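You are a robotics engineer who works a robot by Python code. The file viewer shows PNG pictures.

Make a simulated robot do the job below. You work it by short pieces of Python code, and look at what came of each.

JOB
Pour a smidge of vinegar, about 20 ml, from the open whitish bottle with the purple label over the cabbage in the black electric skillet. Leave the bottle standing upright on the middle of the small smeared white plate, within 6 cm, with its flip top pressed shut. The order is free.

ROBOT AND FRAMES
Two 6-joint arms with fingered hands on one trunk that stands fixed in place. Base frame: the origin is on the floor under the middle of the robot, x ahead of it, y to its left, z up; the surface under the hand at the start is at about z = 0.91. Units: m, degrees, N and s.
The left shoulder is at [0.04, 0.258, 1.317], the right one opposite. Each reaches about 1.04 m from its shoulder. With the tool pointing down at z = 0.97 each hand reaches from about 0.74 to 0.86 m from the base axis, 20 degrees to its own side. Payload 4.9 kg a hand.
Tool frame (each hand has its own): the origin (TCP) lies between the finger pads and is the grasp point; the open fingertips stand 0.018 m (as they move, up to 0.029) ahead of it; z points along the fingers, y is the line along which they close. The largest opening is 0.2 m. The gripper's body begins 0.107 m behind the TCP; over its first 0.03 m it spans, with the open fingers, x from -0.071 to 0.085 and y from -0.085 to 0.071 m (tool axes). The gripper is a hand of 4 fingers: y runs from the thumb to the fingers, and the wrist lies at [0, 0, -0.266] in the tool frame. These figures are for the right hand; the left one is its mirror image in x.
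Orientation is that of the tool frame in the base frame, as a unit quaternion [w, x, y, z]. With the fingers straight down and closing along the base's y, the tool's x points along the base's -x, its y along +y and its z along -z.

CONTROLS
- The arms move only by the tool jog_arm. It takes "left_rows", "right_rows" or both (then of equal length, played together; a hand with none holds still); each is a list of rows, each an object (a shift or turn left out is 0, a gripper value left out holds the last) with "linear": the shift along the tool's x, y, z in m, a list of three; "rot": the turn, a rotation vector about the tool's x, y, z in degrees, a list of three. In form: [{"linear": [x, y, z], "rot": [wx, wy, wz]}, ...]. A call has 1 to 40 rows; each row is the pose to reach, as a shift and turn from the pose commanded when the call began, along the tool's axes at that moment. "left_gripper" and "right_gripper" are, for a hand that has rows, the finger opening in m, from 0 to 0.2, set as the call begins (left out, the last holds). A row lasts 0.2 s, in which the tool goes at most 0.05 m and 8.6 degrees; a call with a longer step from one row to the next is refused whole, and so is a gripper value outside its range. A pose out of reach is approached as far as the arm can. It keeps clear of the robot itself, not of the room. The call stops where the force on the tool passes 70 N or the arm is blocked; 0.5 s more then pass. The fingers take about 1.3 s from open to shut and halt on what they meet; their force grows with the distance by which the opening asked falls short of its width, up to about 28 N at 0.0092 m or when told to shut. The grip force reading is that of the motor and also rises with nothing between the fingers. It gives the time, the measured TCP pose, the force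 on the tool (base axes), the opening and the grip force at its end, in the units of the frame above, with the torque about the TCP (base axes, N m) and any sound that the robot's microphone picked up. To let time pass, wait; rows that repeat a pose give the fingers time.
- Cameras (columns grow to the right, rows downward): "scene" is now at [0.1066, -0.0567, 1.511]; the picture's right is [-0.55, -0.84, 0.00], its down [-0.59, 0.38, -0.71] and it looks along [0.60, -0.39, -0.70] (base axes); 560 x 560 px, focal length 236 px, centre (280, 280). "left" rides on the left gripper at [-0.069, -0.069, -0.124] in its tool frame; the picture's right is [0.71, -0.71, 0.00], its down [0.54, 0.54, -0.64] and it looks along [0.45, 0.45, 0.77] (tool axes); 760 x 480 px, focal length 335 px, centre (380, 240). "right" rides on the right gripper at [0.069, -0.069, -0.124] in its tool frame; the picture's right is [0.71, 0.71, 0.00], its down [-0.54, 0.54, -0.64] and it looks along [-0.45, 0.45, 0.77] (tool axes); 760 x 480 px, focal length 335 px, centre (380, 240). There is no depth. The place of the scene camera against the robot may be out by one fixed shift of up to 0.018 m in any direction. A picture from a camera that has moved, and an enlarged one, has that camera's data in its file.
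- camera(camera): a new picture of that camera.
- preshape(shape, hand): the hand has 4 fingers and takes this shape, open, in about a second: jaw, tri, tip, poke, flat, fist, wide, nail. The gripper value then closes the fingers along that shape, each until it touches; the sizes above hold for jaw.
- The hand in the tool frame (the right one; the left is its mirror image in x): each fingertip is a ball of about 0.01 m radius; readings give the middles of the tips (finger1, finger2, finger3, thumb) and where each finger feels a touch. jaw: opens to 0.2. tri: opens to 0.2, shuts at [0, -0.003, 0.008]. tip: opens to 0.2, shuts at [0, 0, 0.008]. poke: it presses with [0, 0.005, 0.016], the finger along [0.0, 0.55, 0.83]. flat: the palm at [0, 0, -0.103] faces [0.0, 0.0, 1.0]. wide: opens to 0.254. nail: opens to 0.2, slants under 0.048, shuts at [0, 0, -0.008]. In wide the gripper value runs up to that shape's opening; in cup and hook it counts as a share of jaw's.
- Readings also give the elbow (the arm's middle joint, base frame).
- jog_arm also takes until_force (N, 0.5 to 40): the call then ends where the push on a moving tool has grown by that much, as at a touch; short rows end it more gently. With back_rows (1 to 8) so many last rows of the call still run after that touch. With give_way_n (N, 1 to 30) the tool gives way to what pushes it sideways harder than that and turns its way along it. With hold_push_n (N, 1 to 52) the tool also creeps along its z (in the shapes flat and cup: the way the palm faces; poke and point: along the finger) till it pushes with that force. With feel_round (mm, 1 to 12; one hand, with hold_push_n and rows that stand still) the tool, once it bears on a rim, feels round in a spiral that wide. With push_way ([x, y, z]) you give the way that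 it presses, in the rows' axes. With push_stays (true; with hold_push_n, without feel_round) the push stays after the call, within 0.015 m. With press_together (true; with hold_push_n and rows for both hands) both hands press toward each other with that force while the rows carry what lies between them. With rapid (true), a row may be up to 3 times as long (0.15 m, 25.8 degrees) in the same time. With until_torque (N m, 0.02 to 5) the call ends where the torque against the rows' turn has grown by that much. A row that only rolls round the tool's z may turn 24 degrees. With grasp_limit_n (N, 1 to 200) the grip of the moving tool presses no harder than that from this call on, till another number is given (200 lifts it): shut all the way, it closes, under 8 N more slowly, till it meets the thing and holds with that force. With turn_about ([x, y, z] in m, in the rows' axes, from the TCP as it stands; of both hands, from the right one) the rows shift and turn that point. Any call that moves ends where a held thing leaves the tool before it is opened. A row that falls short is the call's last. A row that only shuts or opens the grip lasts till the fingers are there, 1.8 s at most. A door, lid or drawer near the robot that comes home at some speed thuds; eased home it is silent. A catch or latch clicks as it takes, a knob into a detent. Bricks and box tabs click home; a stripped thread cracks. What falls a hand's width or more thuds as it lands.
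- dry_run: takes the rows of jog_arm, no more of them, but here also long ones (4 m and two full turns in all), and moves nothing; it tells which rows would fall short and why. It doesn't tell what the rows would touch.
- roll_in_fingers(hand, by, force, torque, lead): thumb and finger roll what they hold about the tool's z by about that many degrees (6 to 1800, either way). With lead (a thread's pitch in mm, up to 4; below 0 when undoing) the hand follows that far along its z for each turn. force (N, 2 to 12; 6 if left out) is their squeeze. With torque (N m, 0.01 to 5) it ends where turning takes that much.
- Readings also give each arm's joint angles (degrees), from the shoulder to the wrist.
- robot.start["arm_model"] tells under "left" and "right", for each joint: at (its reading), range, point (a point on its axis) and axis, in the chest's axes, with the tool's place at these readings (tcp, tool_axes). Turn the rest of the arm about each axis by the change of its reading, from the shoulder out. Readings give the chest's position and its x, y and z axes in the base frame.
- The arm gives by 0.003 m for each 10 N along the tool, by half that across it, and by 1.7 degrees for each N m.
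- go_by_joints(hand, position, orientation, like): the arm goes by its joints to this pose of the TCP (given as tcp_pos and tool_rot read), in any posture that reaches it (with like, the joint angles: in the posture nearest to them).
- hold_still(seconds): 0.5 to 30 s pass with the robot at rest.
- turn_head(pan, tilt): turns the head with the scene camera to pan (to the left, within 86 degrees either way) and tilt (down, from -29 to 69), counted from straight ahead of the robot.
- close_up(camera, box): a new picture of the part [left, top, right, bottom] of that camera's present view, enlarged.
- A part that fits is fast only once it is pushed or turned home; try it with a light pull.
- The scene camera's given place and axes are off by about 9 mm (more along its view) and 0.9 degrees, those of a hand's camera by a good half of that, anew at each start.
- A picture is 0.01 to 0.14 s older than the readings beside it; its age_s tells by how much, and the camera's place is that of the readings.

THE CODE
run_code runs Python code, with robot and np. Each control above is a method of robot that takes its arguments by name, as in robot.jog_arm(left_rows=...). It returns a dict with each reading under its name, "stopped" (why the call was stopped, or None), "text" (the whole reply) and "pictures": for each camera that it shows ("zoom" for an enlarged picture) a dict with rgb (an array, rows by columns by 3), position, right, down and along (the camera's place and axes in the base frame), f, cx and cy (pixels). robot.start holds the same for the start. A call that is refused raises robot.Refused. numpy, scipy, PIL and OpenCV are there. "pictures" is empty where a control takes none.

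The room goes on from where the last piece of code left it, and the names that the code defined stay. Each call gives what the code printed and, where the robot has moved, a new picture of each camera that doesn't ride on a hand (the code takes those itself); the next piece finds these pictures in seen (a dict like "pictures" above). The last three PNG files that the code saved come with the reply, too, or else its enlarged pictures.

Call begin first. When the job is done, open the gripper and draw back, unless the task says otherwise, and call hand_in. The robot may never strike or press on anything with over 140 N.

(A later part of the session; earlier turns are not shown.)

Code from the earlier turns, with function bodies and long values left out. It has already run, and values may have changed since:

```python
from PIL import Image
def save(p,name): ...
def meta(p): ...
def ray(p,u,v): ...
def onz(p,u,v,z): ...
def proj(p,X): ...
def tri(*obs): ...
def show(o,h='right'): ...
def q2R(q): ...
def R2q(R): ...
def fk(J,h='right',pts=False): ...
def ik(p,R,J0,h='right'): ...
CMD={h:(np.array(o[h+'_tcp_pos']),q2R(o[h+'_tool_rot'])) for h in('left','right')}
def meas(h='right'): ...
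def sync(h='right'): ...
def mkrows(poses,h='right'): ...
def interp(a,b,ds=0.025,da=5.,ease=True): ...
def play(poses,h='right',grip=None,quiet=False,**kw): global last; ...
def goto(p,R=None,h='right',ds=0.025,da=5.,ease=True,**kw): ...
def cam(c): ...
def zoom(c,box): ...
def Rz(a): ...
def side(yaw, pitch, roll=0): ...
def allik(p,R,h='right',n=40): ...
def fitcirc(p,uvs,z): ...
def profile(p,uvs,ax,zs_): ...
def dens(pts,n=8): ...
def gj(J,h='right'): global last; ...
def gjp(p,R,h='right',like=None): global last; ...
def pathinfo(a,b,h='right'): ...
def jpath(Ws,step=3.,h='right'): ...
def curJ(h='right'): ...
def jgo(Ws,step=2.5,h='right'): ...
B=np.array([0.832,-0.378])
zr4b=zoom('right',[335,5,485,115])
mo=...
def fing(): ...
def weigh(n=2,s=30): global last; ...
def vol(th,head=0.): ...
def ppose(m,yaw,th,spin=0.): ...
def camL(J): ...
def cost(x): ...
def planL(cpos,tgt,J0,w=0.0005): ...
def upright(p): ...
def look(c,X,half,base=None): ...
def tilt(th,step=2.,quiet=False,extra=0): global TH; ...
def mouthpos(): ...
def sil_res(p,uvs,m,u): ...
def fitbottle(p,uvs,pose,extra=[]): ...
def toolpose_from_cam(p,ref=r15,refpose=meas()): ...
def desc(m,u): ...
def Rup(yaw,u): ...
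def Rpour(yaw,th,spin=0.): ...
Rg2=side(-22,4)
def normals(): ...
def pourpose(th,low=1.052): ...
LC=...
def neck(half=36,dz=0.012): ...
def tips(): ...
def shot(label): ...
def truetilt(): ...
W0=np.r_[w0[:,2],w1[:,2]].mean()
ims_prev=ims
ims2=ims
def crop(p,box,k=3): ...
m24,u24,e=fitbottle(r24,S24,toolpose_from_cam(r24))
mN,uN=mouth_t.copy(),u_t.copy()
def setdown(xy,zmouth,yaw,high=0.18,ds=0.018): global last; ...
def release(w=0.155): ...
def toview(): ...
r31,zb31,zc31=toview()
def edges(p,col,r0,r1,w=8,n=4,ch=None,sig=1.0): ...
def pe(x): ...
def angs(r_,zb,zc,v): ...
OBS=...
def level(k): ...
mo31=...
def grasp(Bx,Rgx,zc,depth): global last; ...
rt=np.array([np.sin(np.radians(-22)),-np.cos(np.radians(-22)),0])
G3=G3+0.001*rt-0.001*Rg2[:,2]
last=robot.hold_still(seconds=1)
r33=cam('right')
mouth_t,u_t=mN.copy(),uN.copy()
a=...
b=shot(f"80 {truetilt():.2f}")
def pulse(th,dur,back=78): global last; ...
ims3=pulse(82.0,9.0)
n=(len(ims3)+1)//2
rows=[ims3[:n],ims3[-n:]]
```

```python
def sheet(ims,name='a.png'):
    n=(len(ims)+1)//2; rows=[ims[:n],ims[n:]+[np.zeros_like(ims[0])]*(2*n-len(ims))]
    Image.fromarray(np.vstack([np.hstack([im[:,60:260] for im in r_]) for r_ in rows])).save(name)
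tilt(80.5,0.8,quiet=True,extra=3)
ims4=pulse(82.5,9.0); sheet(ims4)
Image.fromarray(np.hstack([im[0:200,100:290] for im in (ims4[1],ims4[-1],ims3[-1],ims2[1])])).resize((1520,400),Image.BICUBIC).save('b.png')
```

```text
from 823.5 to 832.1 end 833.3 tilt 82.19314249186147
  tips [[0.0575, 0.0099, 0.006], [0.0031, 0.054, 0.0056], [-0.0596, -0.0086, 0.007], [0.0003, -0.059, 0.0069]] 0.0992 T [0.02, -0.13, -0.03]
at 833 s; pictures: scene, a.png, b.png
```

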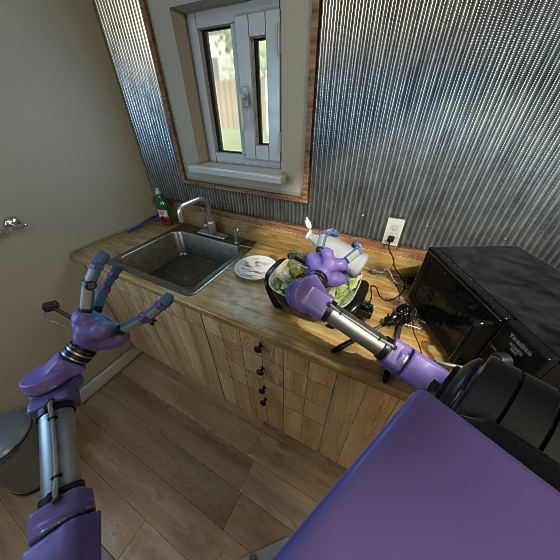

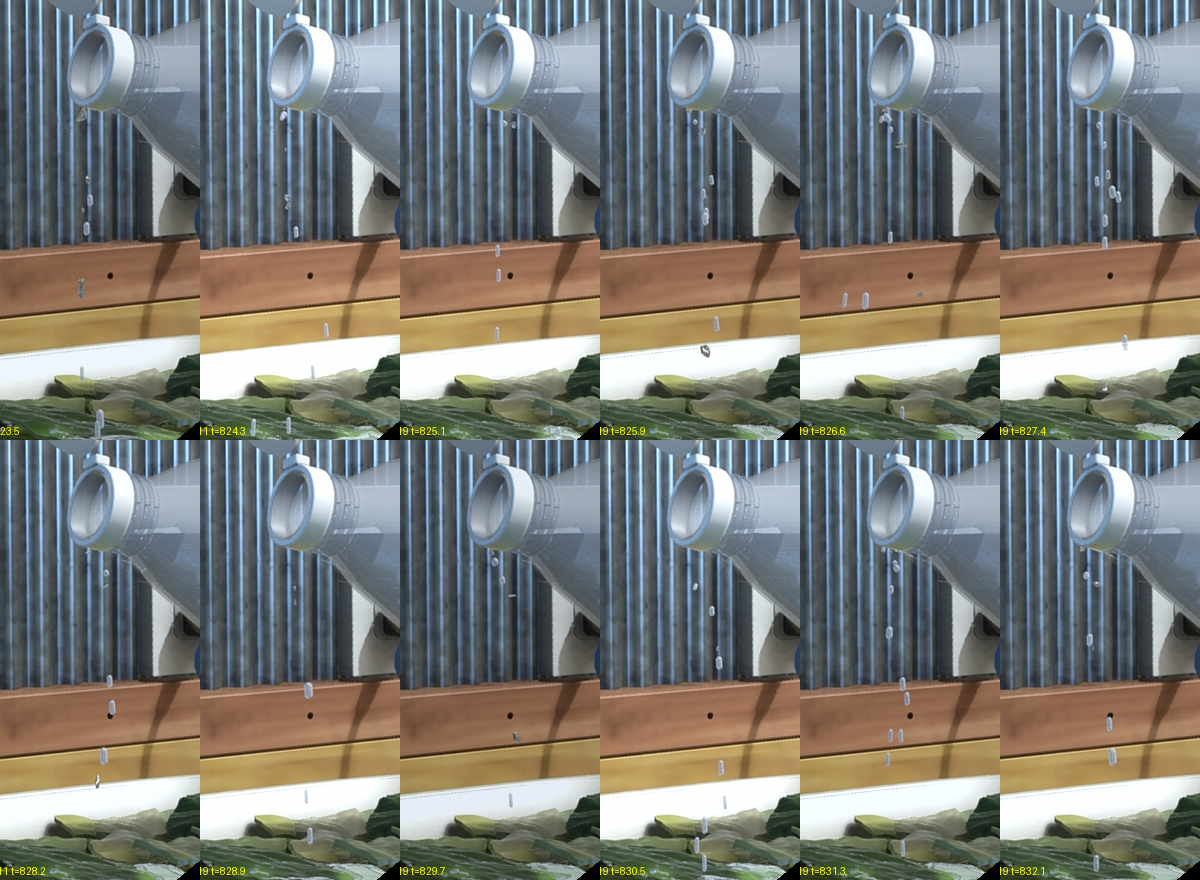

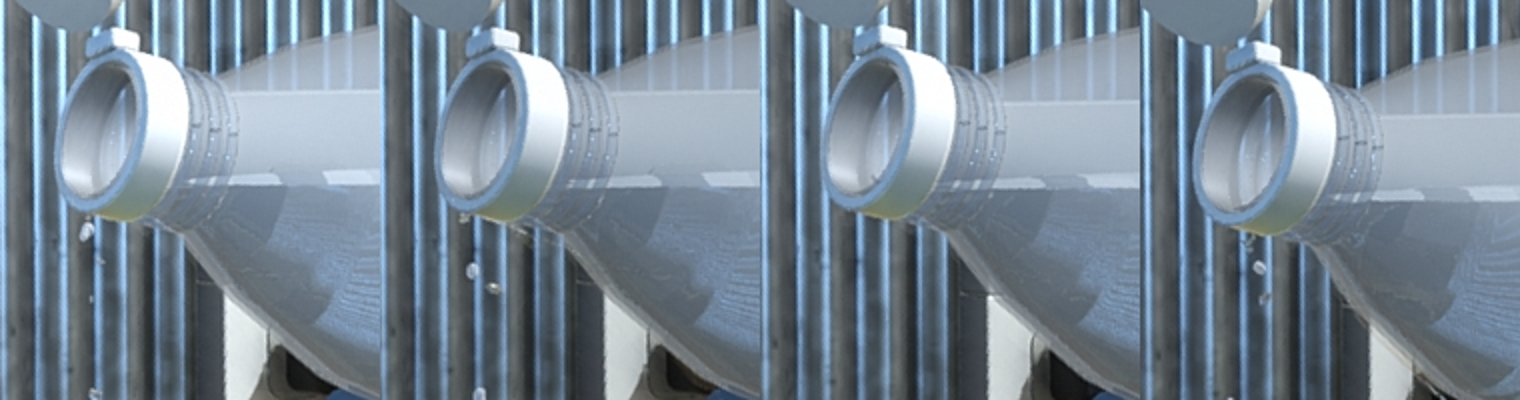

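```python
tilt(80.7,0.8,quiet=True,extra=3)
ims5=pulse(82.7,11.0); sheet(ims5)
Image.fromarray(np.hstack([im[0:200,100:290] for im in (ims5[1],ims5[-1],ims4[1],ims4[-1])])).resize((1520,400),Image.BICUBIC).save('b.png')
```

```text
from 839.0 to 849.6 end 850.6 tilt 82.44611924276168
  tips [[0.0575, 0.0099, 0.006], [0.0031, 0.054, 0.0056], [-0.0596, -0.0086, 0.007], [0.0003, -0.059, 0.0069]] 0.0992 T [-0.01, -0.15, -0.01]
at 851 s; pictures: scene, a.png, b.png
```

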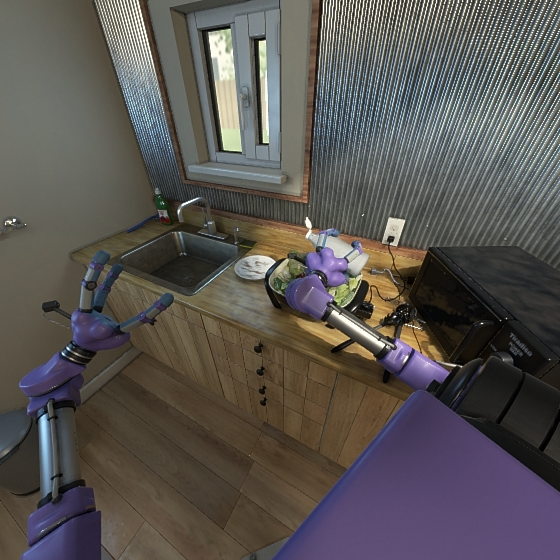

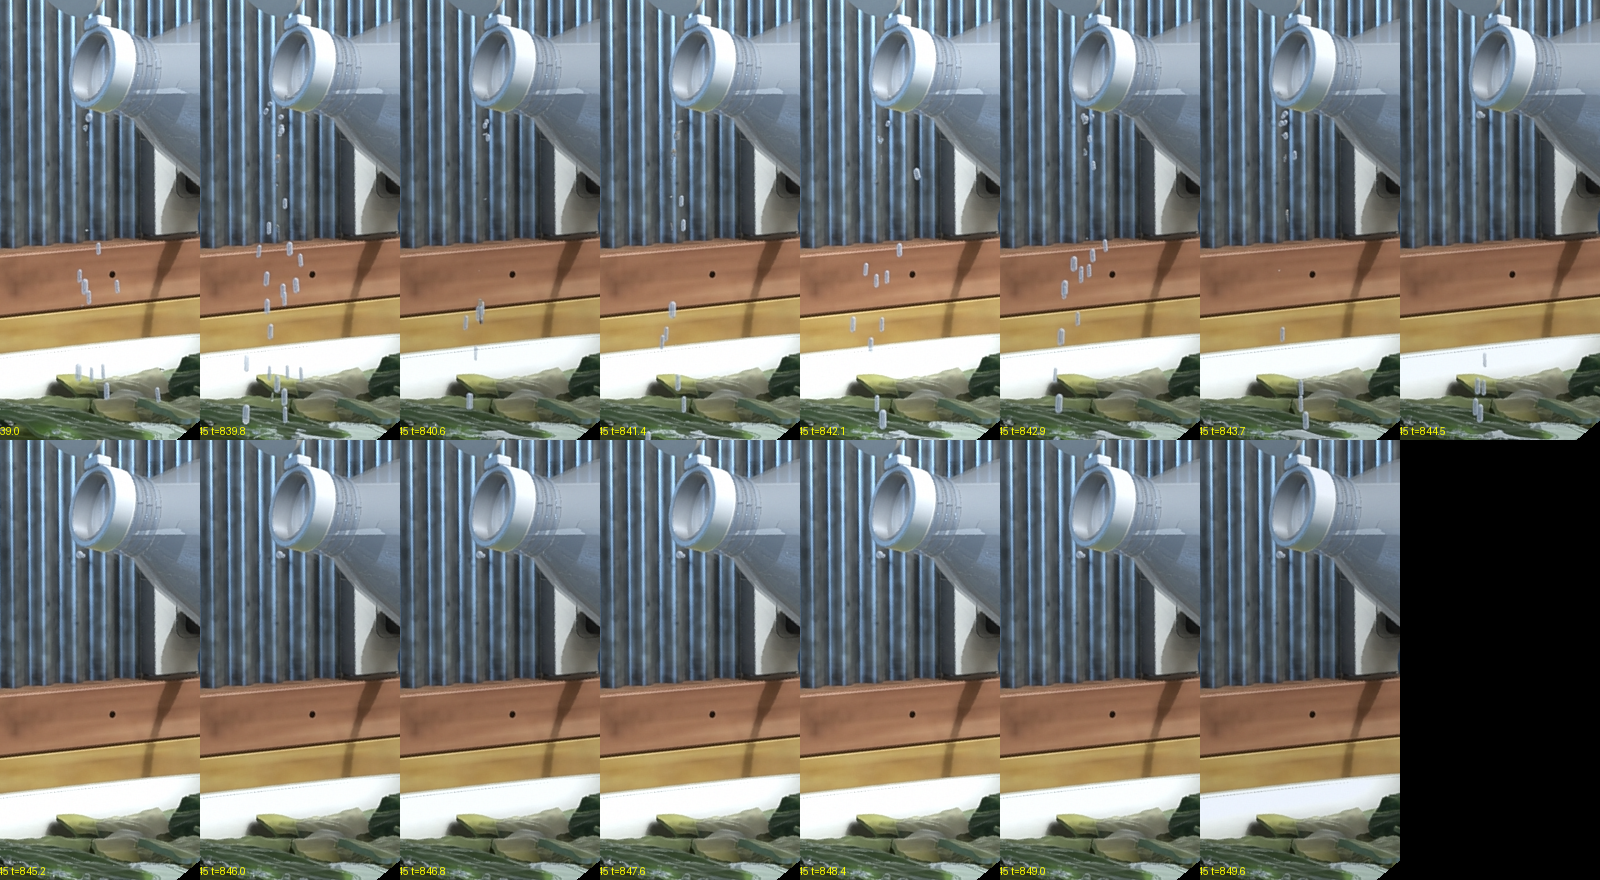

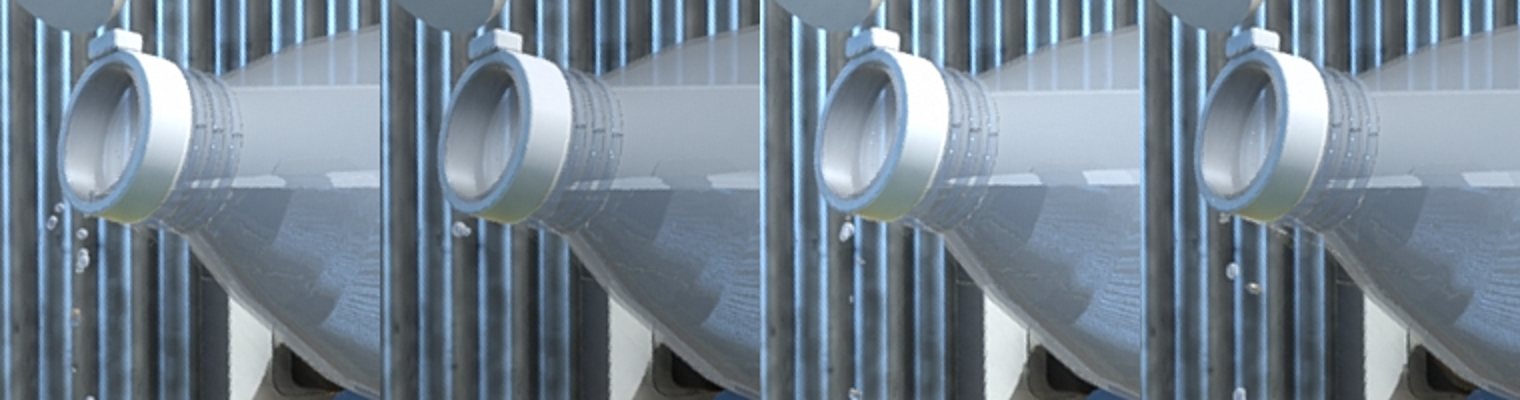

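```python
tilt(5,3.,extra=3); tips()
w4=weigh(2); print((w4[:,2].mean()-W0)/9.81*1000); tips()
r34=cam('right'); save(r34,'r.png')
p,R=meas(); zl=look('left',p+R@mouth_t-[0,0,0.09],80,LC); Image.fromarray(upright(zl)).save('zl.png')
```

```text
t 861.3 stopped None pos [0.5825, -0.6201, 1.1734] rot [0.146, 0.448, -0.578, 0.666] F [0.9, -0.2, -7.4] T [-0.03, -0.02, -0.01] w 0.0968 gf 20.3 J [8.9, 33.3, 0.0, 116.4, 105.4, 101.6, -22.8]
  tips [[0.0568, 0.0114, 0.0073], [0.0042, 0.0558, 0.0068], [-0.0582, -0.0073, 0.0074], [0.0001, -0.0573, 0.0068]] 0.0968 T [-0.03, -0.02, -0.01]
weights [-7.31 -7.32] mean [-0.02   0.035 -7.315]
22.12028542303786
  tips [[0.0568, 0.0114, 0.0073], [0.003, 0.0551, 0.0071], [-0.0592, -0.0075, 0.0067], [-0.0007, -0.057, 0.0079]] 0.0958 T [-0.04, 0.0, -0.03]
at 922 s; pictures: scene, r.png, zl.png
```

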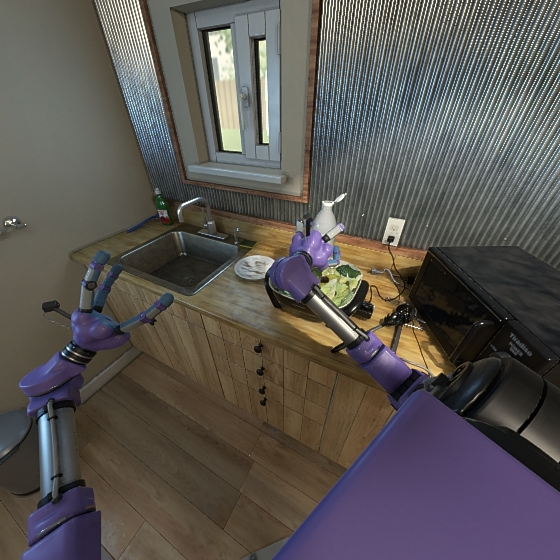

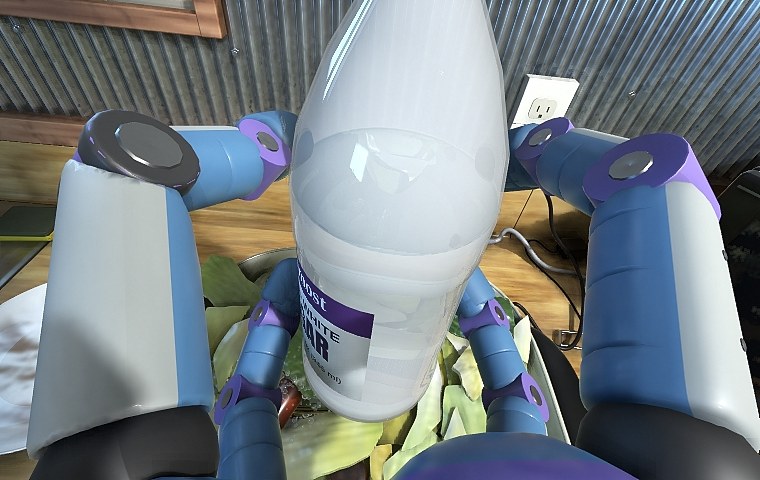

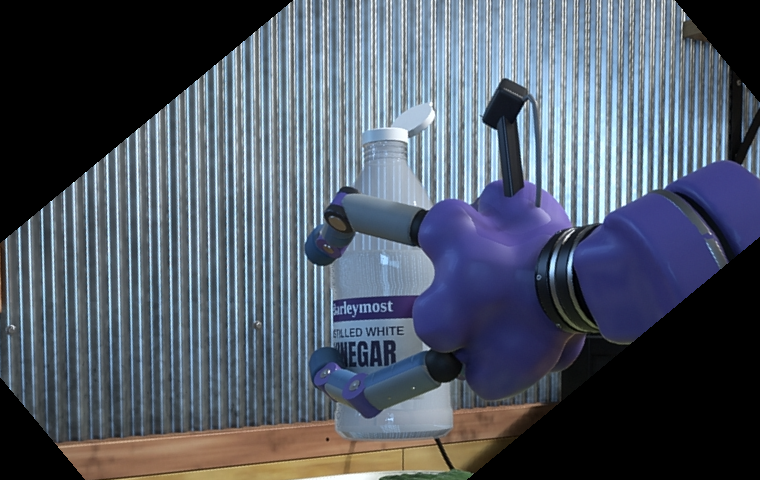

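```python
S34=[(350,2),(325,45),(303,95),(292,140),(290,180),(293,220),(297,260),(304,360),(485,2),(499,55),(507,110),(509,160),(500,205),(475,270),(436,370),(366,421),(330,409),(405,410)]
m34,u34,e=fitbottle(r34,S34,meas()); print(desc(m34,u34),e)
u_t=uN+(u34-u24); u_t/=np.linalg.norm(u_t); mouth_t=mN+(m34-m24); print(desc(mouth_t,u_t))
d=robot.dry_run(right_rows=mkrows([ppose((B[0],B[1],1.128+h),-22,0) for h in (0.18,0.0)])); print(d['text'],ppose((B[0],B[1],1.128),-22,0))
```

```text
{'m': array([ 0.0972, -0.0715,  0.006 ]), 'u': array([ 0.774, -0.631,  0.055]), 'pitch': np.float64(-3.1), 'roll': np.float64(5.8), 'mid': array([ 0.0028,  0.0055, -0.0006])} 0.0020043180467095925
{'m': array([ 0.1004, -0.0799,  0.0012]), 'u': array([ 0.769, -0.635,  0.073]), 'pitch': np.float64(-4.2), 'roll': np.float64(5.4), 'mid': array([ 0.0066, -0.0024, -0.0077])}
every row is in reach
right fingertips at the last pose, as now bent (base frame): [[0.827, -0.422, 1.038], [0.832, -0.424, 0.968], [0.867, -0.342, 0.961], [0.862, -0.34, 1.037]] (array([ 0.8404, -0.3789,  1.    ]), array([[-0.2942, -0.2507,  0.9223],
       [-0.5677, -0.7305, -0.3797],
       [ 0.7689, -0.6353,  0.0726]]))
at 922 s; pictures: scene
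```

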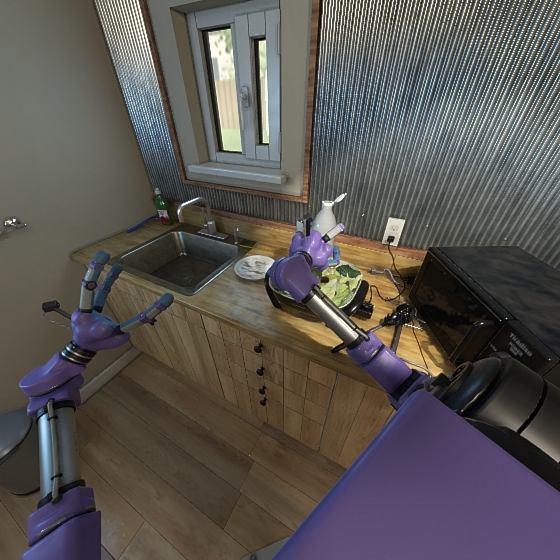

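```python
u_t=np.array([0.769,-0.635,0.02]); u_t/=np.linalg.norm(u_t); mouth_t=np.array([0.0066,-0.0024,-0.0077])+0.122*u_t
play([CMD['right']]*2,grip=0.075)
goto(*ppose((B[0],B[1],1.128+0.18),-22,0),ds=0.018,da=3)
goto(*ppose((B[0],B[1],1.128+0.03),-22,0),ds=0.015); tips()
r35=cam('right'); save(r35,'r.png')
zl=look('left',[B[0]-.03,B[1],1.04],125); Image.fromarray(upright(zl)).save('zl.png')
```

```text
t 922.2 stopped None pos [0.5826, -0.6201, 1.1734] rot [0.146, 0.448, -0.578, 0.666] F [0.3, -0.3, -7.1] T [-0.04, 0.0, 0.02] w 0.0957 gf 24.0 J [8.9, 33.3, 0.0, 116.5, 105.4, 101.6, -22.8]
t 928.7 stopped None pos [0.8394, -0.3792, 1.179] rot [-0.104, 0.599, -0.36, 0.708] F [0.6, 0.4, -7.1] T [-0.02, -0.07, -0.04] w 0.0953 gf 23.5 J [26.5, 2.9, 0.0, 94.2, 131.3, 42.3, -27.5]
t 932.2 stopped None pos [0.8398, -0.3789, 1.0282] rot [-0.105, 0.599, -0.359, 0.708] F [-0.1, 0.3, -8.0] T [0.0, -0.04, -0.03] w 0.0953 gf 23.8 J [20.1, 2.3, 0.0, 81.2, 107.6, 28.0, 7.2]
  tips [[0.0554, 0.0121, 0.0069], [0.0044, 0.0541, 0.0067], [-0.0577, -0.0074, 0.0072], [-0.0005, -0.0561, 0.0066]] 0.0953 T [0.0, -0.04, -0.03]
at 933 s; pictures: scene, r.png, zl.png
```

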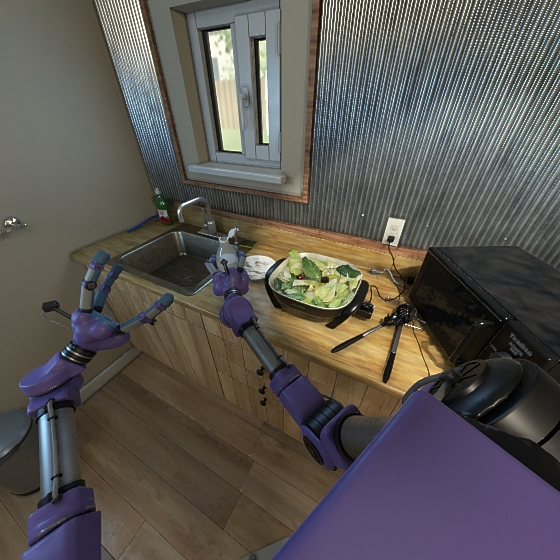

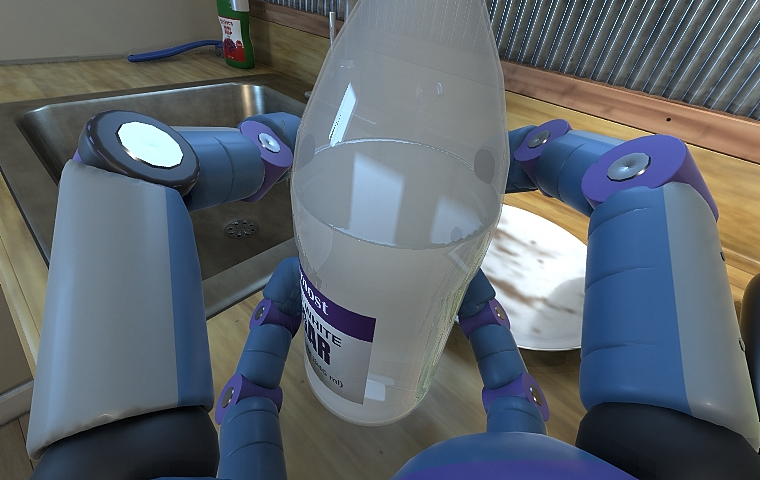

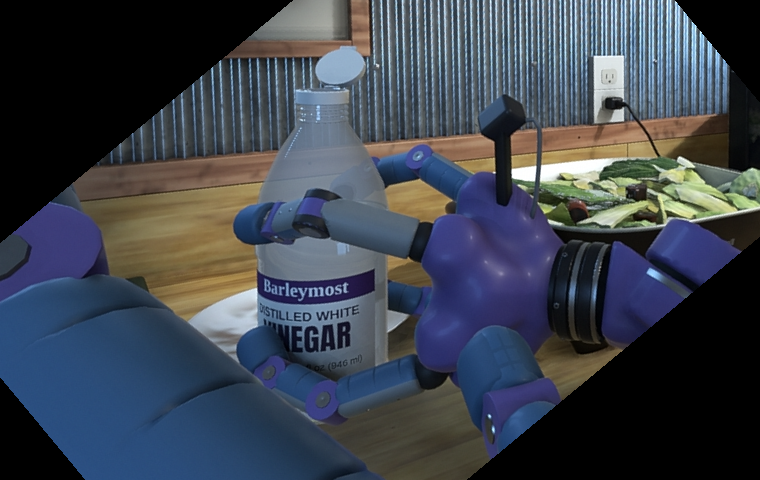

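```python
goto(CMD['right'][0]-[0,0,0.015],ds=0.005,quiet=True)
goto(CMD['right'][0]-[0,0,0.028],ds=0.0015,ease=False,until_force=5)
last=robot.hold_still(seconds=1); print(last['right_mean force'],last['right_wrist_torque'],'mouth',mouthpos())
if last['right_mean force'][2]>-5.5:
    release(0.142); fing()
    r36=cam('right'); save(r36,'r.png')
```

```text
STOP stopped in row 9 (right hand): the force on the tool changed by as much as was asked; the commanded pose now lies on the row's line, as far along as the tool got
t 936.3 stopped stopped in row 9 (right hand): the force on the tool changed by as much as was asked; the commanded pose now lies on the row's line, as far along as the tool got pos [0.8413, -0.3795, 1.0068] rot [-0.104, 0.6, -0.36, 0.706] F [0.6, -0.3, -4.2] T [0.03, 0.12, -0.03] w 0.0953 gf 23.9 J [19.9, 2.3, 0.0, 78.4, 102.1, 26.8, 14.0]
[0.16, -0.26, -3.32] [0.02, 0.08, -0.03] mouth [ 0.8334 -0.3782  1.1354]
t 943.4 stopped None pos [0.8421, -0.3789, 1.0059] rot [-0.108, 0.599, -0.362, 0.706] F [0.9, 0.2, -0.9] T [-0.01, -0.01, 0.04] w 0.1403 gf 0.0 J [19.9, 2.2, 0.0, 78.2, 102.0, 26.8, 14.6]
   right_wrist_force: [0.9, 0.2, -0.9]
   right_mean force: [0.04, -0.07, -0.16]
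   right_wrist_torque: [-0.01, -0.01, 0.04]
   right_gripper_width: 0.1403
   right_gripper_force: 0.0
   right_fingertips: [[0.0814, -0.0005, 0.0082], [0.0005, 0.0792, 0.0078], [-0.0807, -0.0007, 0.0078], [-0.0001, -0.0798, 0.0082]]
at 944 s; pictures: scene, r.png
```

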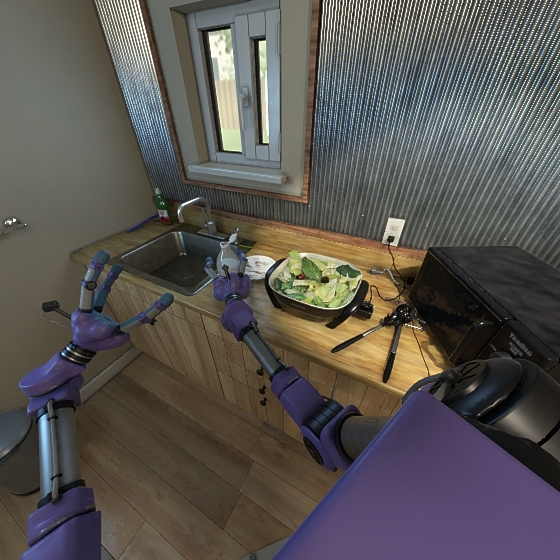

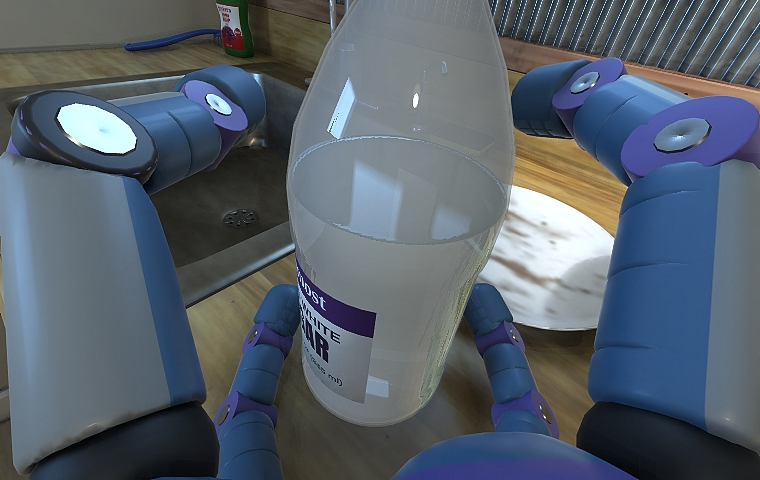

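```python
goto(CMD['right'][0]+[0,0,0.005],side(-22,3),ds=0.003,da=1.5,grip=0.16)
r37,zb37,zc37=toview(); save(r37,'r.png'); save(zb37,'zr2.png'); save(zc37,'zr3.png')
r_,zb,zc,cb,cc,cl,cm=r37,zb37,zc37,245,373,370,379
print('  mouth far',pe(edges(zb,cb,215,300,n=3)),'cap bottom',pe(edges(zb,cb,385,450,n=4)))
print('  lev far',pe(edges(zc,cc,52,110)),'near',pe(edges(zc,cc,395,460)))
print('  label',pe(edges(r_,cl,225,260,w=1,n=2,ch=1,sig=.7)),'base',pe(edges(r_,cm,280,302,w=3,n=3,sig=.7)))
```

```text
t 945.5 stopped None pos [0.8406, -0.3786, 1.0099] rot [-0.138, 0.602, -0.402, 0.676] F [0.1, 0.9, 0.3] T [0.0, -0.02, -0.03] w 0.1582 gf 0.0 J [19.9, 2.6, 0.0, 81.4, 116.7, 29.9, 4.3]
t 951.3 stopped None pos [0.7219, -0.3353, 1.1063] rot [-0.127, 0.646, -0.427, 0.62] F [-0.5, 0.6, 0.4] T [0.03, -0.01, -0.02] w 0.1665 gf 0.1 J [10.0, -4.8, 0.0, 115.4, 133.5, 58.8, -40.0]
  mouth far [(244.07, 70.4), (251.06, -31.4), (291.57, 1.6)] cap bottom [(415.3, 49.5), (418.11, -39.6), (440.35, 48.9), (443.14, -39.1)]
  lev far [(67.31, 1.9), (71.07, -3.0), (78.69, 9.3), (85.04, 1.1)] near [(406.22, -0.3), (412.01, -1.1), (419.39, -10.5), (425.16, 6.5)]
  label [(235.98, -34.6), (246.87, 44.5)] base [(287.19, -3.7), (290.93, -14.8), (293.33, 3.1)]
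at 954 s; pictures: scene, r.png, zr2.png, zr3.png
```

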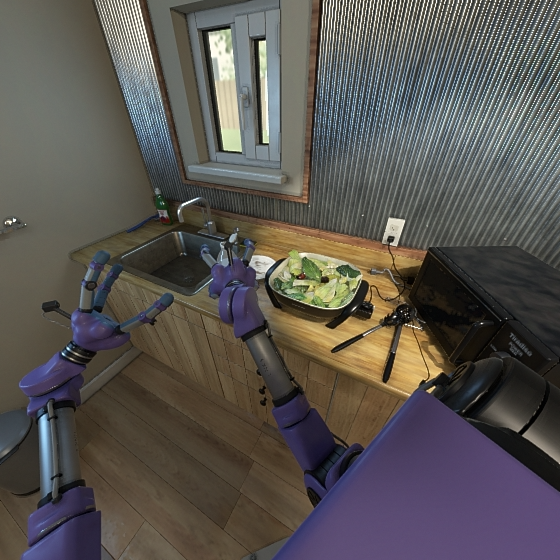

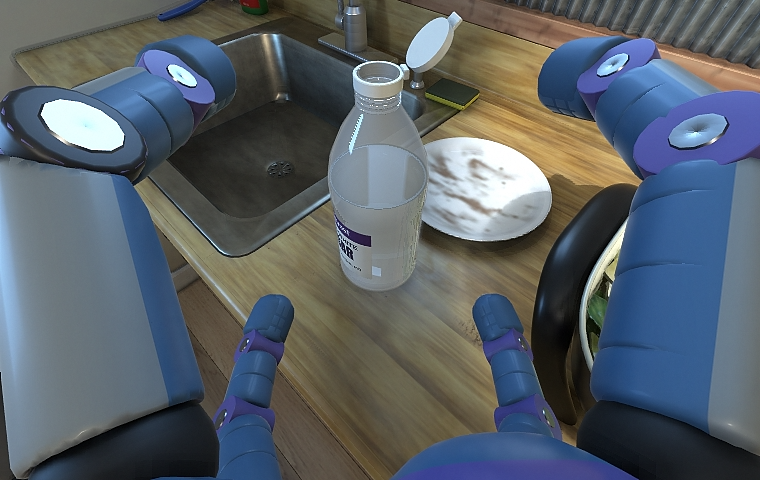

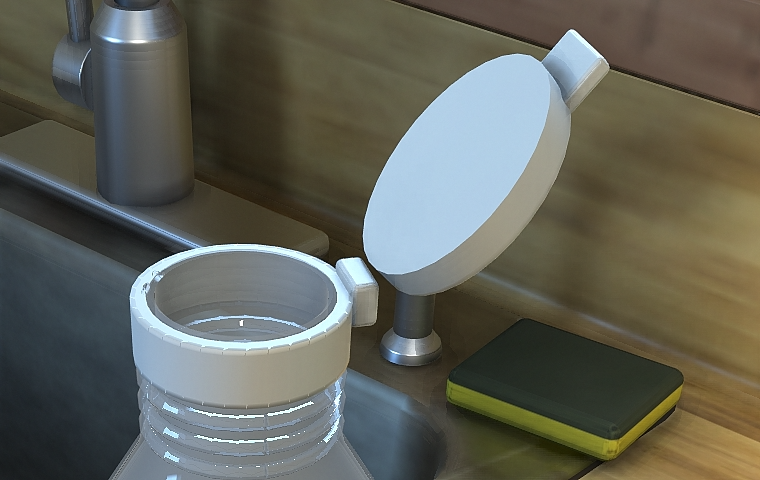

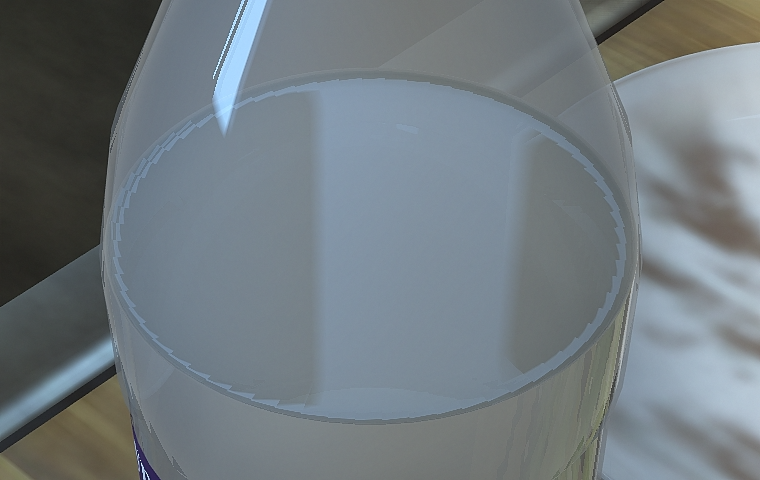

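```python
print(pe(edges(zb37,245,398,412,n=2)),pe(edges(r37,369,225,260,w=0,n=2,ch=1,sig=.7)))
cbot=edges(zb37,245,398,412,n=1)[0][0]
OBS['r37']=(r37,zb37,zc37,[244.07,cbot,235.98,246.87,290.93,71.07,78.69,419.39,425.16])
for k in OBS: level(k)
mo37=[(131,296),(151,265),(199,247),(243,244),(297,252),(338,274),(352,303),(332,332),(287,350),(238,354),(179,345),(140,321)]
c37=fitcirc(zb37,mo37,1.126); B4=B+(c37[0]-fitcirc(zr4b,mo,1.126)[0]); print(c37,B4)
for nm,z_,m_,h_ in [('r4',zr4b,mo,(357,283)),('r31',zb31,mo31,(362,279)),('r37',zb37,mo37,(357,271))]:
    d=onz(z_,*h_,1.1275)[:2]-fitcirc(z_,m_,1.126)[0]; print(nm,np.degrees(np.arctan2(d[1],d[0])),np.linalg.norm(d))
```

```text
[(406.12, -13.3), (409.59, 9.2)] [(235.89, -52.9), (246.85, 60.4)]
r4 D,H 0.2136 0.0 dph 0.0 res [ 0.  0. -0. -0. -0.  0.] drop mm [0. 0. 0. 0.] ml 0.0
r20 D,H 0.2101 -0.0007 dph 0.02 res [ 0.4 -0.5  0.7  1.  -1.3  0.1] drop mm [-0.01  0.06  0.32  0.31] ml 0.9
r31 D,H 0.2177 -0.0002 dph -0.02 res [ 0.2 -0.2  0.3  0.5 -0.6 -0.1] drop mm [0.96 1.01 1.58 1.6 ] ml 6.6
r37 D,H 0.2169 -0.0019 dph 0.04 res [ 0.3 -0.3  0.9 -0.1 -0.6  0.2] drop mm [3.48 3.5  4.93 5.09] ml 21.9
(array([ 0.8296, -0.3777]), np.float64(0.0167), np.float64(0.0006)) [ 0.8315 -0.3774]
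r4 -91.96587663053913 0.01803134120844423
r31 -95.61871739918381 0.017619098209331763
r37 -96.78962626483172 0.01770410895450467
at 954 s; pictures: none, as the robot has not moved
```

```python
goto([0.71,-0.37,1.26],side(-12,12),ds=0.02)
last=robot.preshape(shape='poke',hand='right'); fing(); print(last['right_shape'])
robot.hold_still(seconds=1)
zl=look('left',meas()[0]-0.06*meas()[1][:,2],110); Image.fromarray(upright(zl)).save('zl.png')
save(cam('right'),'r.png')
```

```text
t 957.1 stopped None pos [0.7064, -0.3695, 1.2606] rot [-0.18, 0.68, -0.371, 0.606] F [0.8, 0.1, -0.9] T [0.05, 0.01, -0.02] w 0.1665 gf 0.1 J [23.0, 18.9, 0.0, 124.7, 154.7, 84.6, -51.2]
   right_wrist_force: [0.4, 0.4, 0.0]
   right_wrist_torque: [0.01, -0.01, -0.01]
   right_gripper_width: 0.0002
   right_gripper_force: 0.1
   right_fingertips: [[0.032, 0.0005, -0.0346], [0.0002, 0.0326, -0.0343], [-0.0316, -0.0004, -0.0337], [0.0002, 0.0015, 0.0069]]
poke
at 960 s; pictures: scene, zl.png, r.png
```

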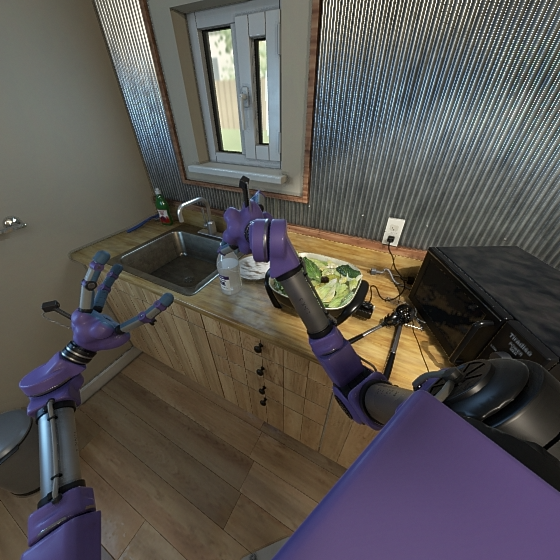

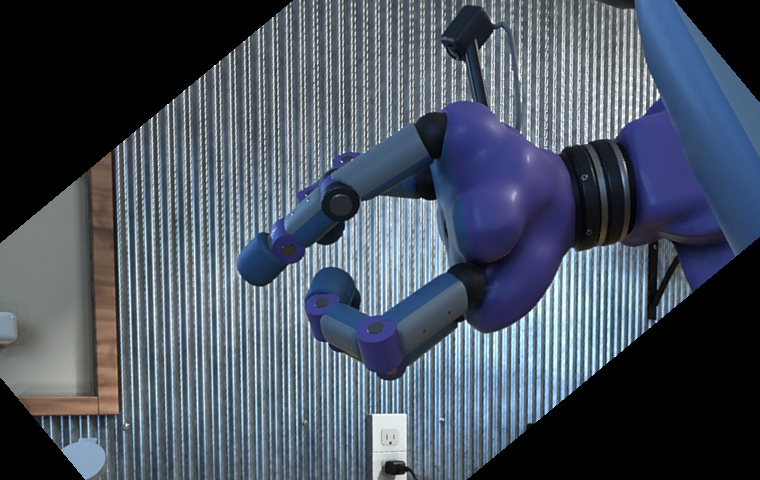

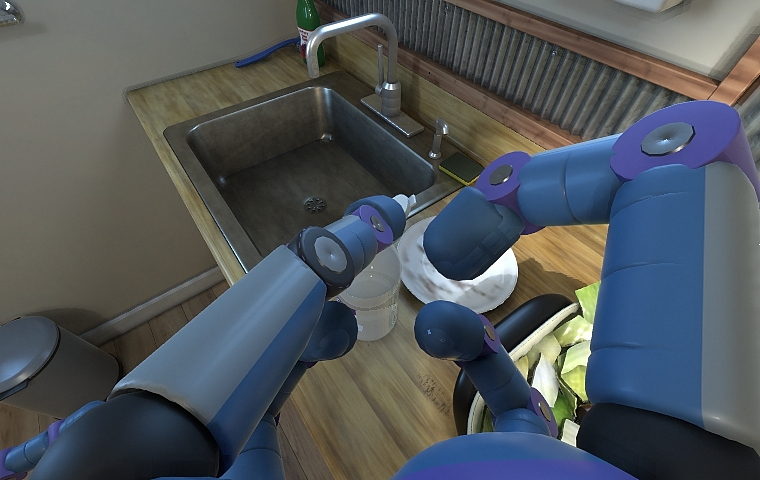

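```python
TIP=np.array([0,0.0015,0.007])
az=np.radians(85); sdir=np.array([np.cos(az),np.sin(az),0]); hax=np.array([np.sin(az),-np.cos(az),0]); ez=np.array([0,0,1.])
HG=np.array([*B4,1.129])-0.018*sdir
Rs=side(-25,24,125)
def tipat(s,z,R=None,lat=0.):
    R=Rs if R is None else R
    return HG+s*sdir+z*ez+lat*hax-R@TIP,R
seq=[tipat(-0.06,0.10,lat=-0.04),tipat(-0.058,0.0,lat=-0.01),tipat(-0.042,0.0),tipat(0,0.031),tipat(0.025,0.02)]
J=curJ()
for p,R in seq:
    J,e=ik(p,R,J); print(p.round(3),J.round(0),round(e,4),fk(J,pts=True)[2][3].round(2),'cam',(p+R@[.069,-.069,-.124]).round(3))
d=robot.dry_run(right_rows=mkrows(seq)); print(d['text'])
if d['text'].startswith('every row'):
    goto(*seq[0],ds=0.015,da=6); goto(*seq[1],ds=0.012); goto(*seq[2],ds=0.005)
    def views():
        zl=look('left',HG+[-0.02,0,0.0],50,LC); Image.fromarray(upright(zl)).save('zl.png')
        r=cam('right'); Image.fromarray(np.asarray(Image.fromarray(r['rgb'].astype(np.uint8)).rotate(np.degrees(np.arctan2(r['right'][2],-r['down'][2])),resample=Image.BICUBIC,expand=True))).save('r.png')
        zs=look('scene',HG,30); save(zs,'zs.png'); return zl,r,zs
    V=views()
```

```text
[ 0.779 -0.45   1.232] [ 37.  17.   0. 104. 144.  95.  71.] 0.0 [ 0.28 -0.37  1.05] cam [ 0.621 -0.465  1.231]
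[ 0.809 -0.451  1.132] [ 31.  15.   0.  97. 147.  78.  81.] 0.0 [ 0.25 -0.35  1.02] cam [ 0.652 -0.466  1.131]
[ 0.82  -0.436  1.132] [ 32.  12.   0.  95. 144.  78.  81.] 0.0 [ 0.26 -0.33  1.03] cam [ 0.663 -0.451  1.131]
[ 0.824 -0.394  1.163] [ 36.   5.   0.  96. 137.  82.  77.] 0.0 [ 0.28 -0.29  1.03] cam [ 0.667 -0.409  1.162]
[ 0.826 -0.369  1.152] [ 35.   1.   0.  95. 134.  81.  78.] 0.0 [ 0.28 -0.27  1.03] cam [ 0.669 -0.384  1.151]
every row is in reach
right fingertips at the last pose, as now bent (base frame): [[0.778, -0.354, 1.137], [0.804, -0.322, 1.162], [0.806, -0.354, 1.198], [0.831, -0.372, 1.149]]
t 966.5 stopped None pos [0.7765, -0.4498, 1.2329] rot [0.52, 0.111, 0.83, -0.166] F [1.2, -0.1, 0.1] T [-0.01, -0.01, -0.02] w 0.0002 gf 0.1 J [36.8, 16.8, 0.0, 104.6, 143.4, 95.2, 71.1]
t 969.6 stopped None pos [0.8057, -0.4494, 1.1322] rot [0.521, 0.113, 0.83, -0.163] F [-0.7, 0.0, 0.3] T [0.01, -0.01, -0.01] w 0.0002 gf 0.0 J [30.4, 14.7, 0.0, 97.4, 146.5, 78.5, 81.6]
t 971.1 stopped None pos [0.8183, -0.4361, 1.1328] rot [0.522, 0.112, 0.83, -0.163] F [0.6, -0.3, 0.3] T [0.0, -0.01, -0.02] w 0.0002 gf 0.0 J [31.9, 11.7, 0.0, 95.3, 144.1, 77.5, 81.4]
at 971 s; pictures: scene, zl.png, r.png, zs.png
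```

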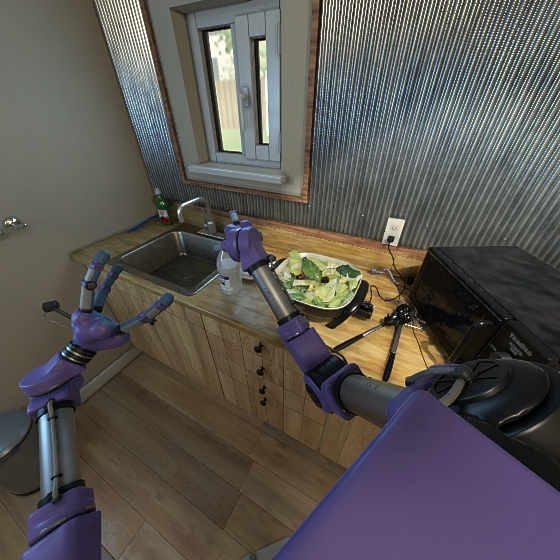

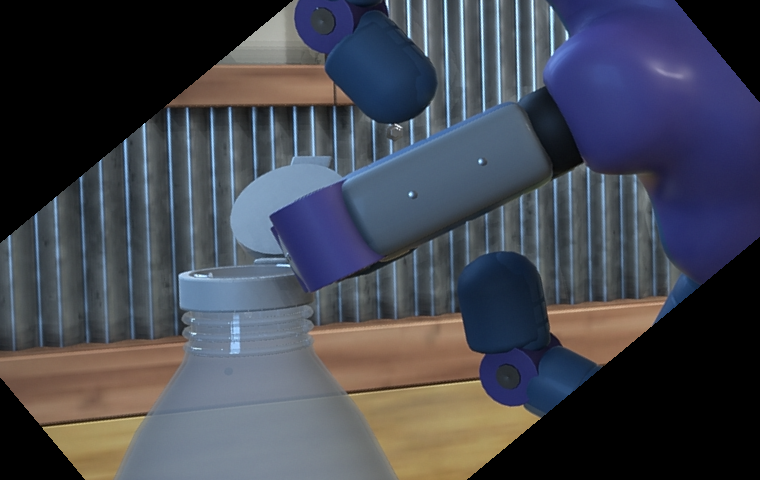

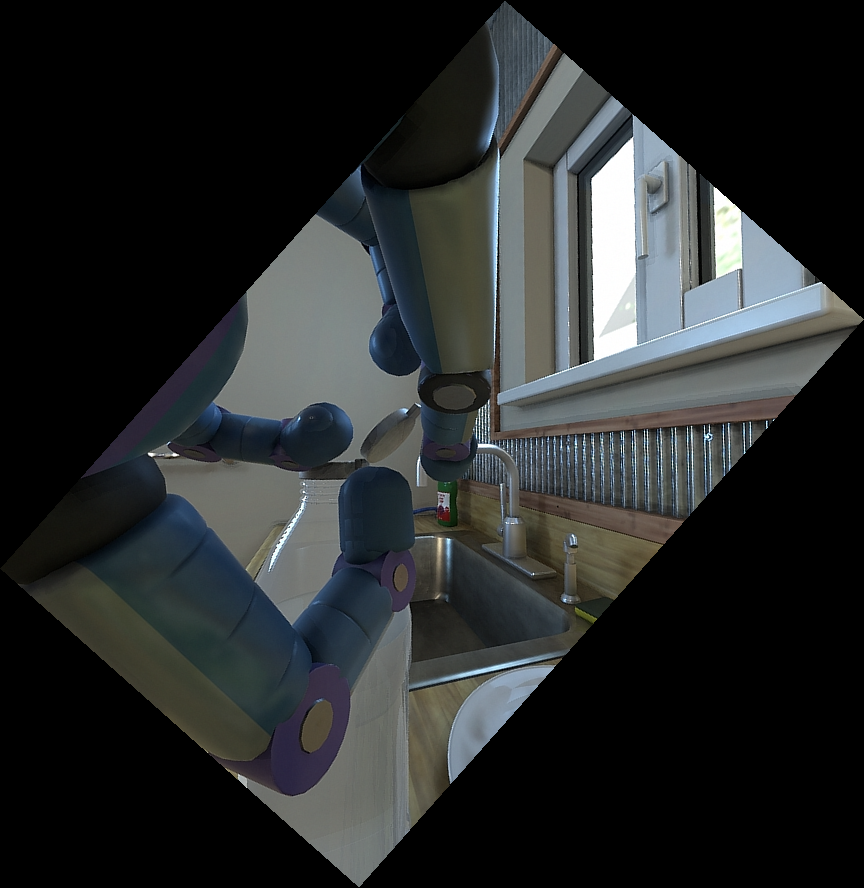

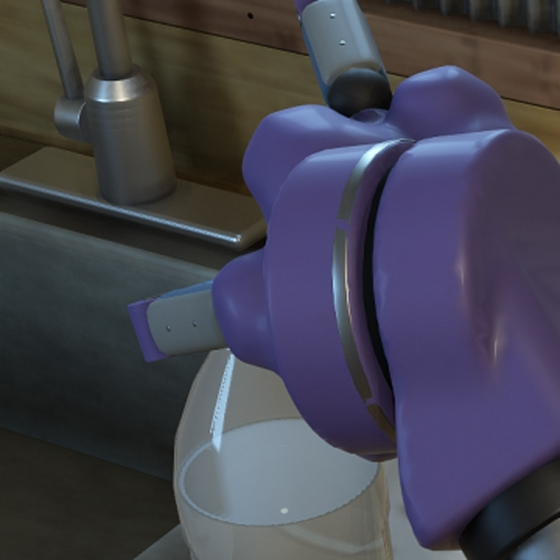

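```python
goto(*tipat(-0.044,0.007),ds=0.004,quiet=True)
Rs=side(-17,27,125); print(ik(*tipat(-0.04,0.007),curJ()))
goto(*tipat(-0.042,0.007),ds=0.003,da=2)
def arc(a0,a1,rho=0.031,step=6):
    n=int(np.ceil(abs(a1-a0)/step)); return [tipat(rho*np.cos(np.radians(a)),rho*np.sin(np.radians(a))) for a in np.linspace(a0,a1,n+1)]
play(interp(CMD['right'],arc(165,160)[0],0.003,ease=False)+arc(165,145,step=4),until_force=3); fing()
V=views()
```

```text
(array([ 33.2494,  17.1208,   0.    ,  95.4238, 157.1839,  80.1922,
        73.1801]), 9.844962380280976e-12)
t 973.7 stopped None pos [0.8193, -0.436, 1.1385] rot [0.511, 0.056, 0.849, -0.123] F [0.3, -0.4, -0.9] T [0.02, -0.01, 0.02] w 0.0002 gf 0.1 J [32.8, 17.2, 0.0, 95.9, 157.0, 79.9, 73.9]
t 976.3 stopped None pos [0.8205, -0.4208, 1.1486] rot [0.511, 0.056, 0.849, -0.123] F [-0.6, -0.6, -0.8] T [-0.04, 0.0, 0.0] w 0.0002 gf 0.0 J [34.0, 14.8, 0.0, 96.5, 154.2, 82.0, 72.4]
   right_wrist_force: [-0.6, -0.6, -0.8]
   right_wrist_torque: [-0.04, 0.0, 0.0]
   right_gripper_width: 0.0002
   right_gripper_force: 0.0
   right_fingertips: [[0.0347, 0.0006, -0.0388], [-0.0001, 0.0339, -0.0397], [-0.0338, 0.0, -0.0384], [0.0004, 0.0, 0.0077]]
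at 976 s; pictures: scene, zl.png, r.png, zs.png
```

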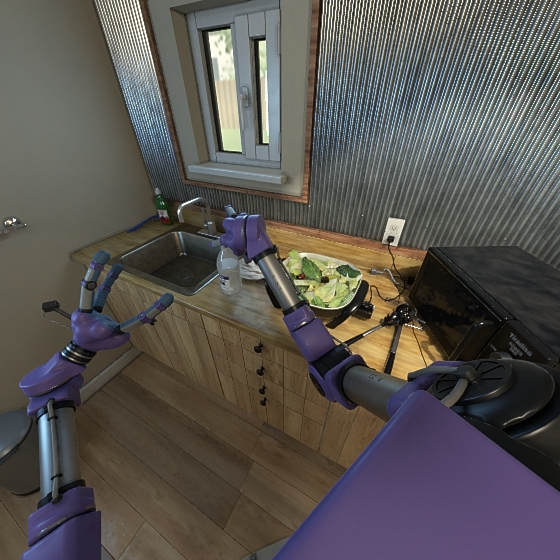

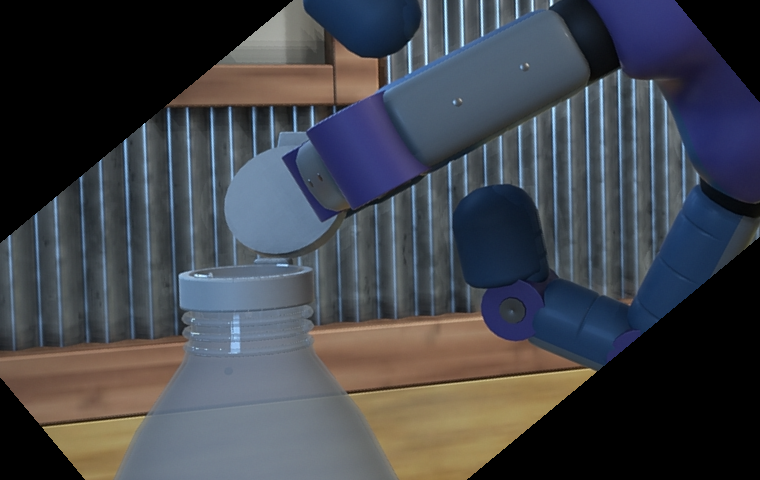

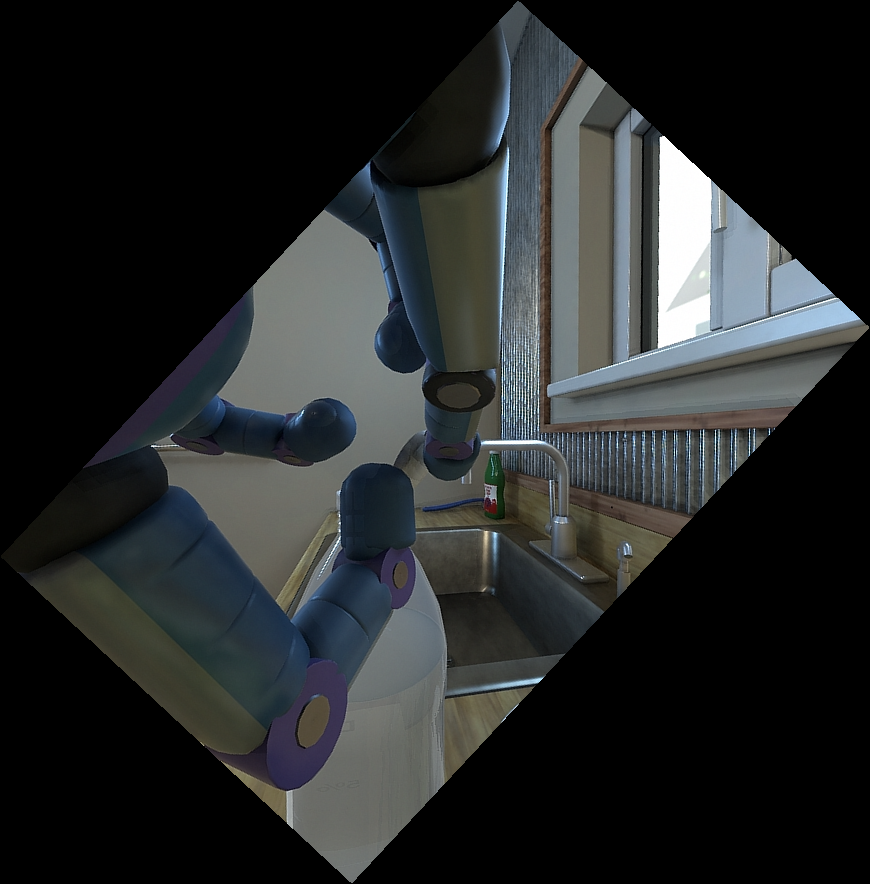

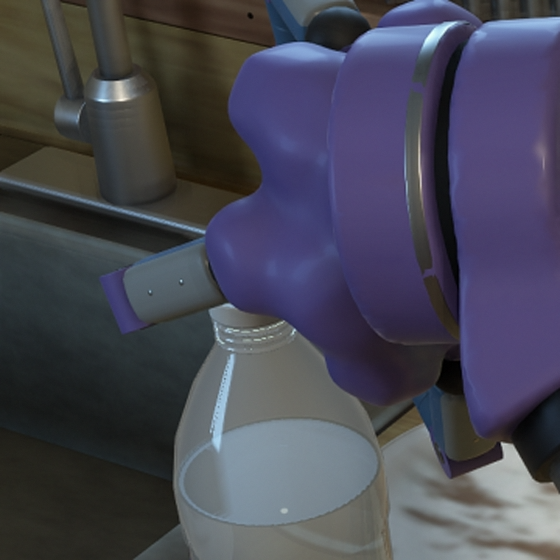

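```python
def arc(a0,a1,rho=0.031,step=6,lat=0.003):
    n=int(np.ceil(abs(a1-a0)/step)); return [tipat(rho*np.cos(np.radians(a)),rho*np.sin(np.radians(a)),lat=lat) for a in np.linspace(a0,a1,n+1)]
play(arc(143,90,step=5),until_force=3); fing()
V=views()
```

```text
t 979.1 stopped None pos [0.8246, -0.395, 1.1646] rot [0.512, 0.055, 0.849, -0.122] F [-0.2, 0.6, 0.4] T [0.02, 0.0, -0.01] w 0.0002 gf 0.0 J [36.0, 10.6, 0.0, 96.4, 149.5, 84.2, 70.5]
   right_wrist_force: [-0.2, 0.6, 0.4]
   right_wrist_torque: [0.02, 0.0, -0.01]
   right_gripper_width: 0.0002
   right_gripper_force: 0.0
   right_fingertips: [[0.0347, 0.0006, -0.0388], [-0.0001, 0.0339, -0.0397], [-0.0338, 0.0, -0.0384], [0.0004, 0.0, 0.0077]]
at 979 s; pictures: scene, zl.png, r.png, zs.png
```

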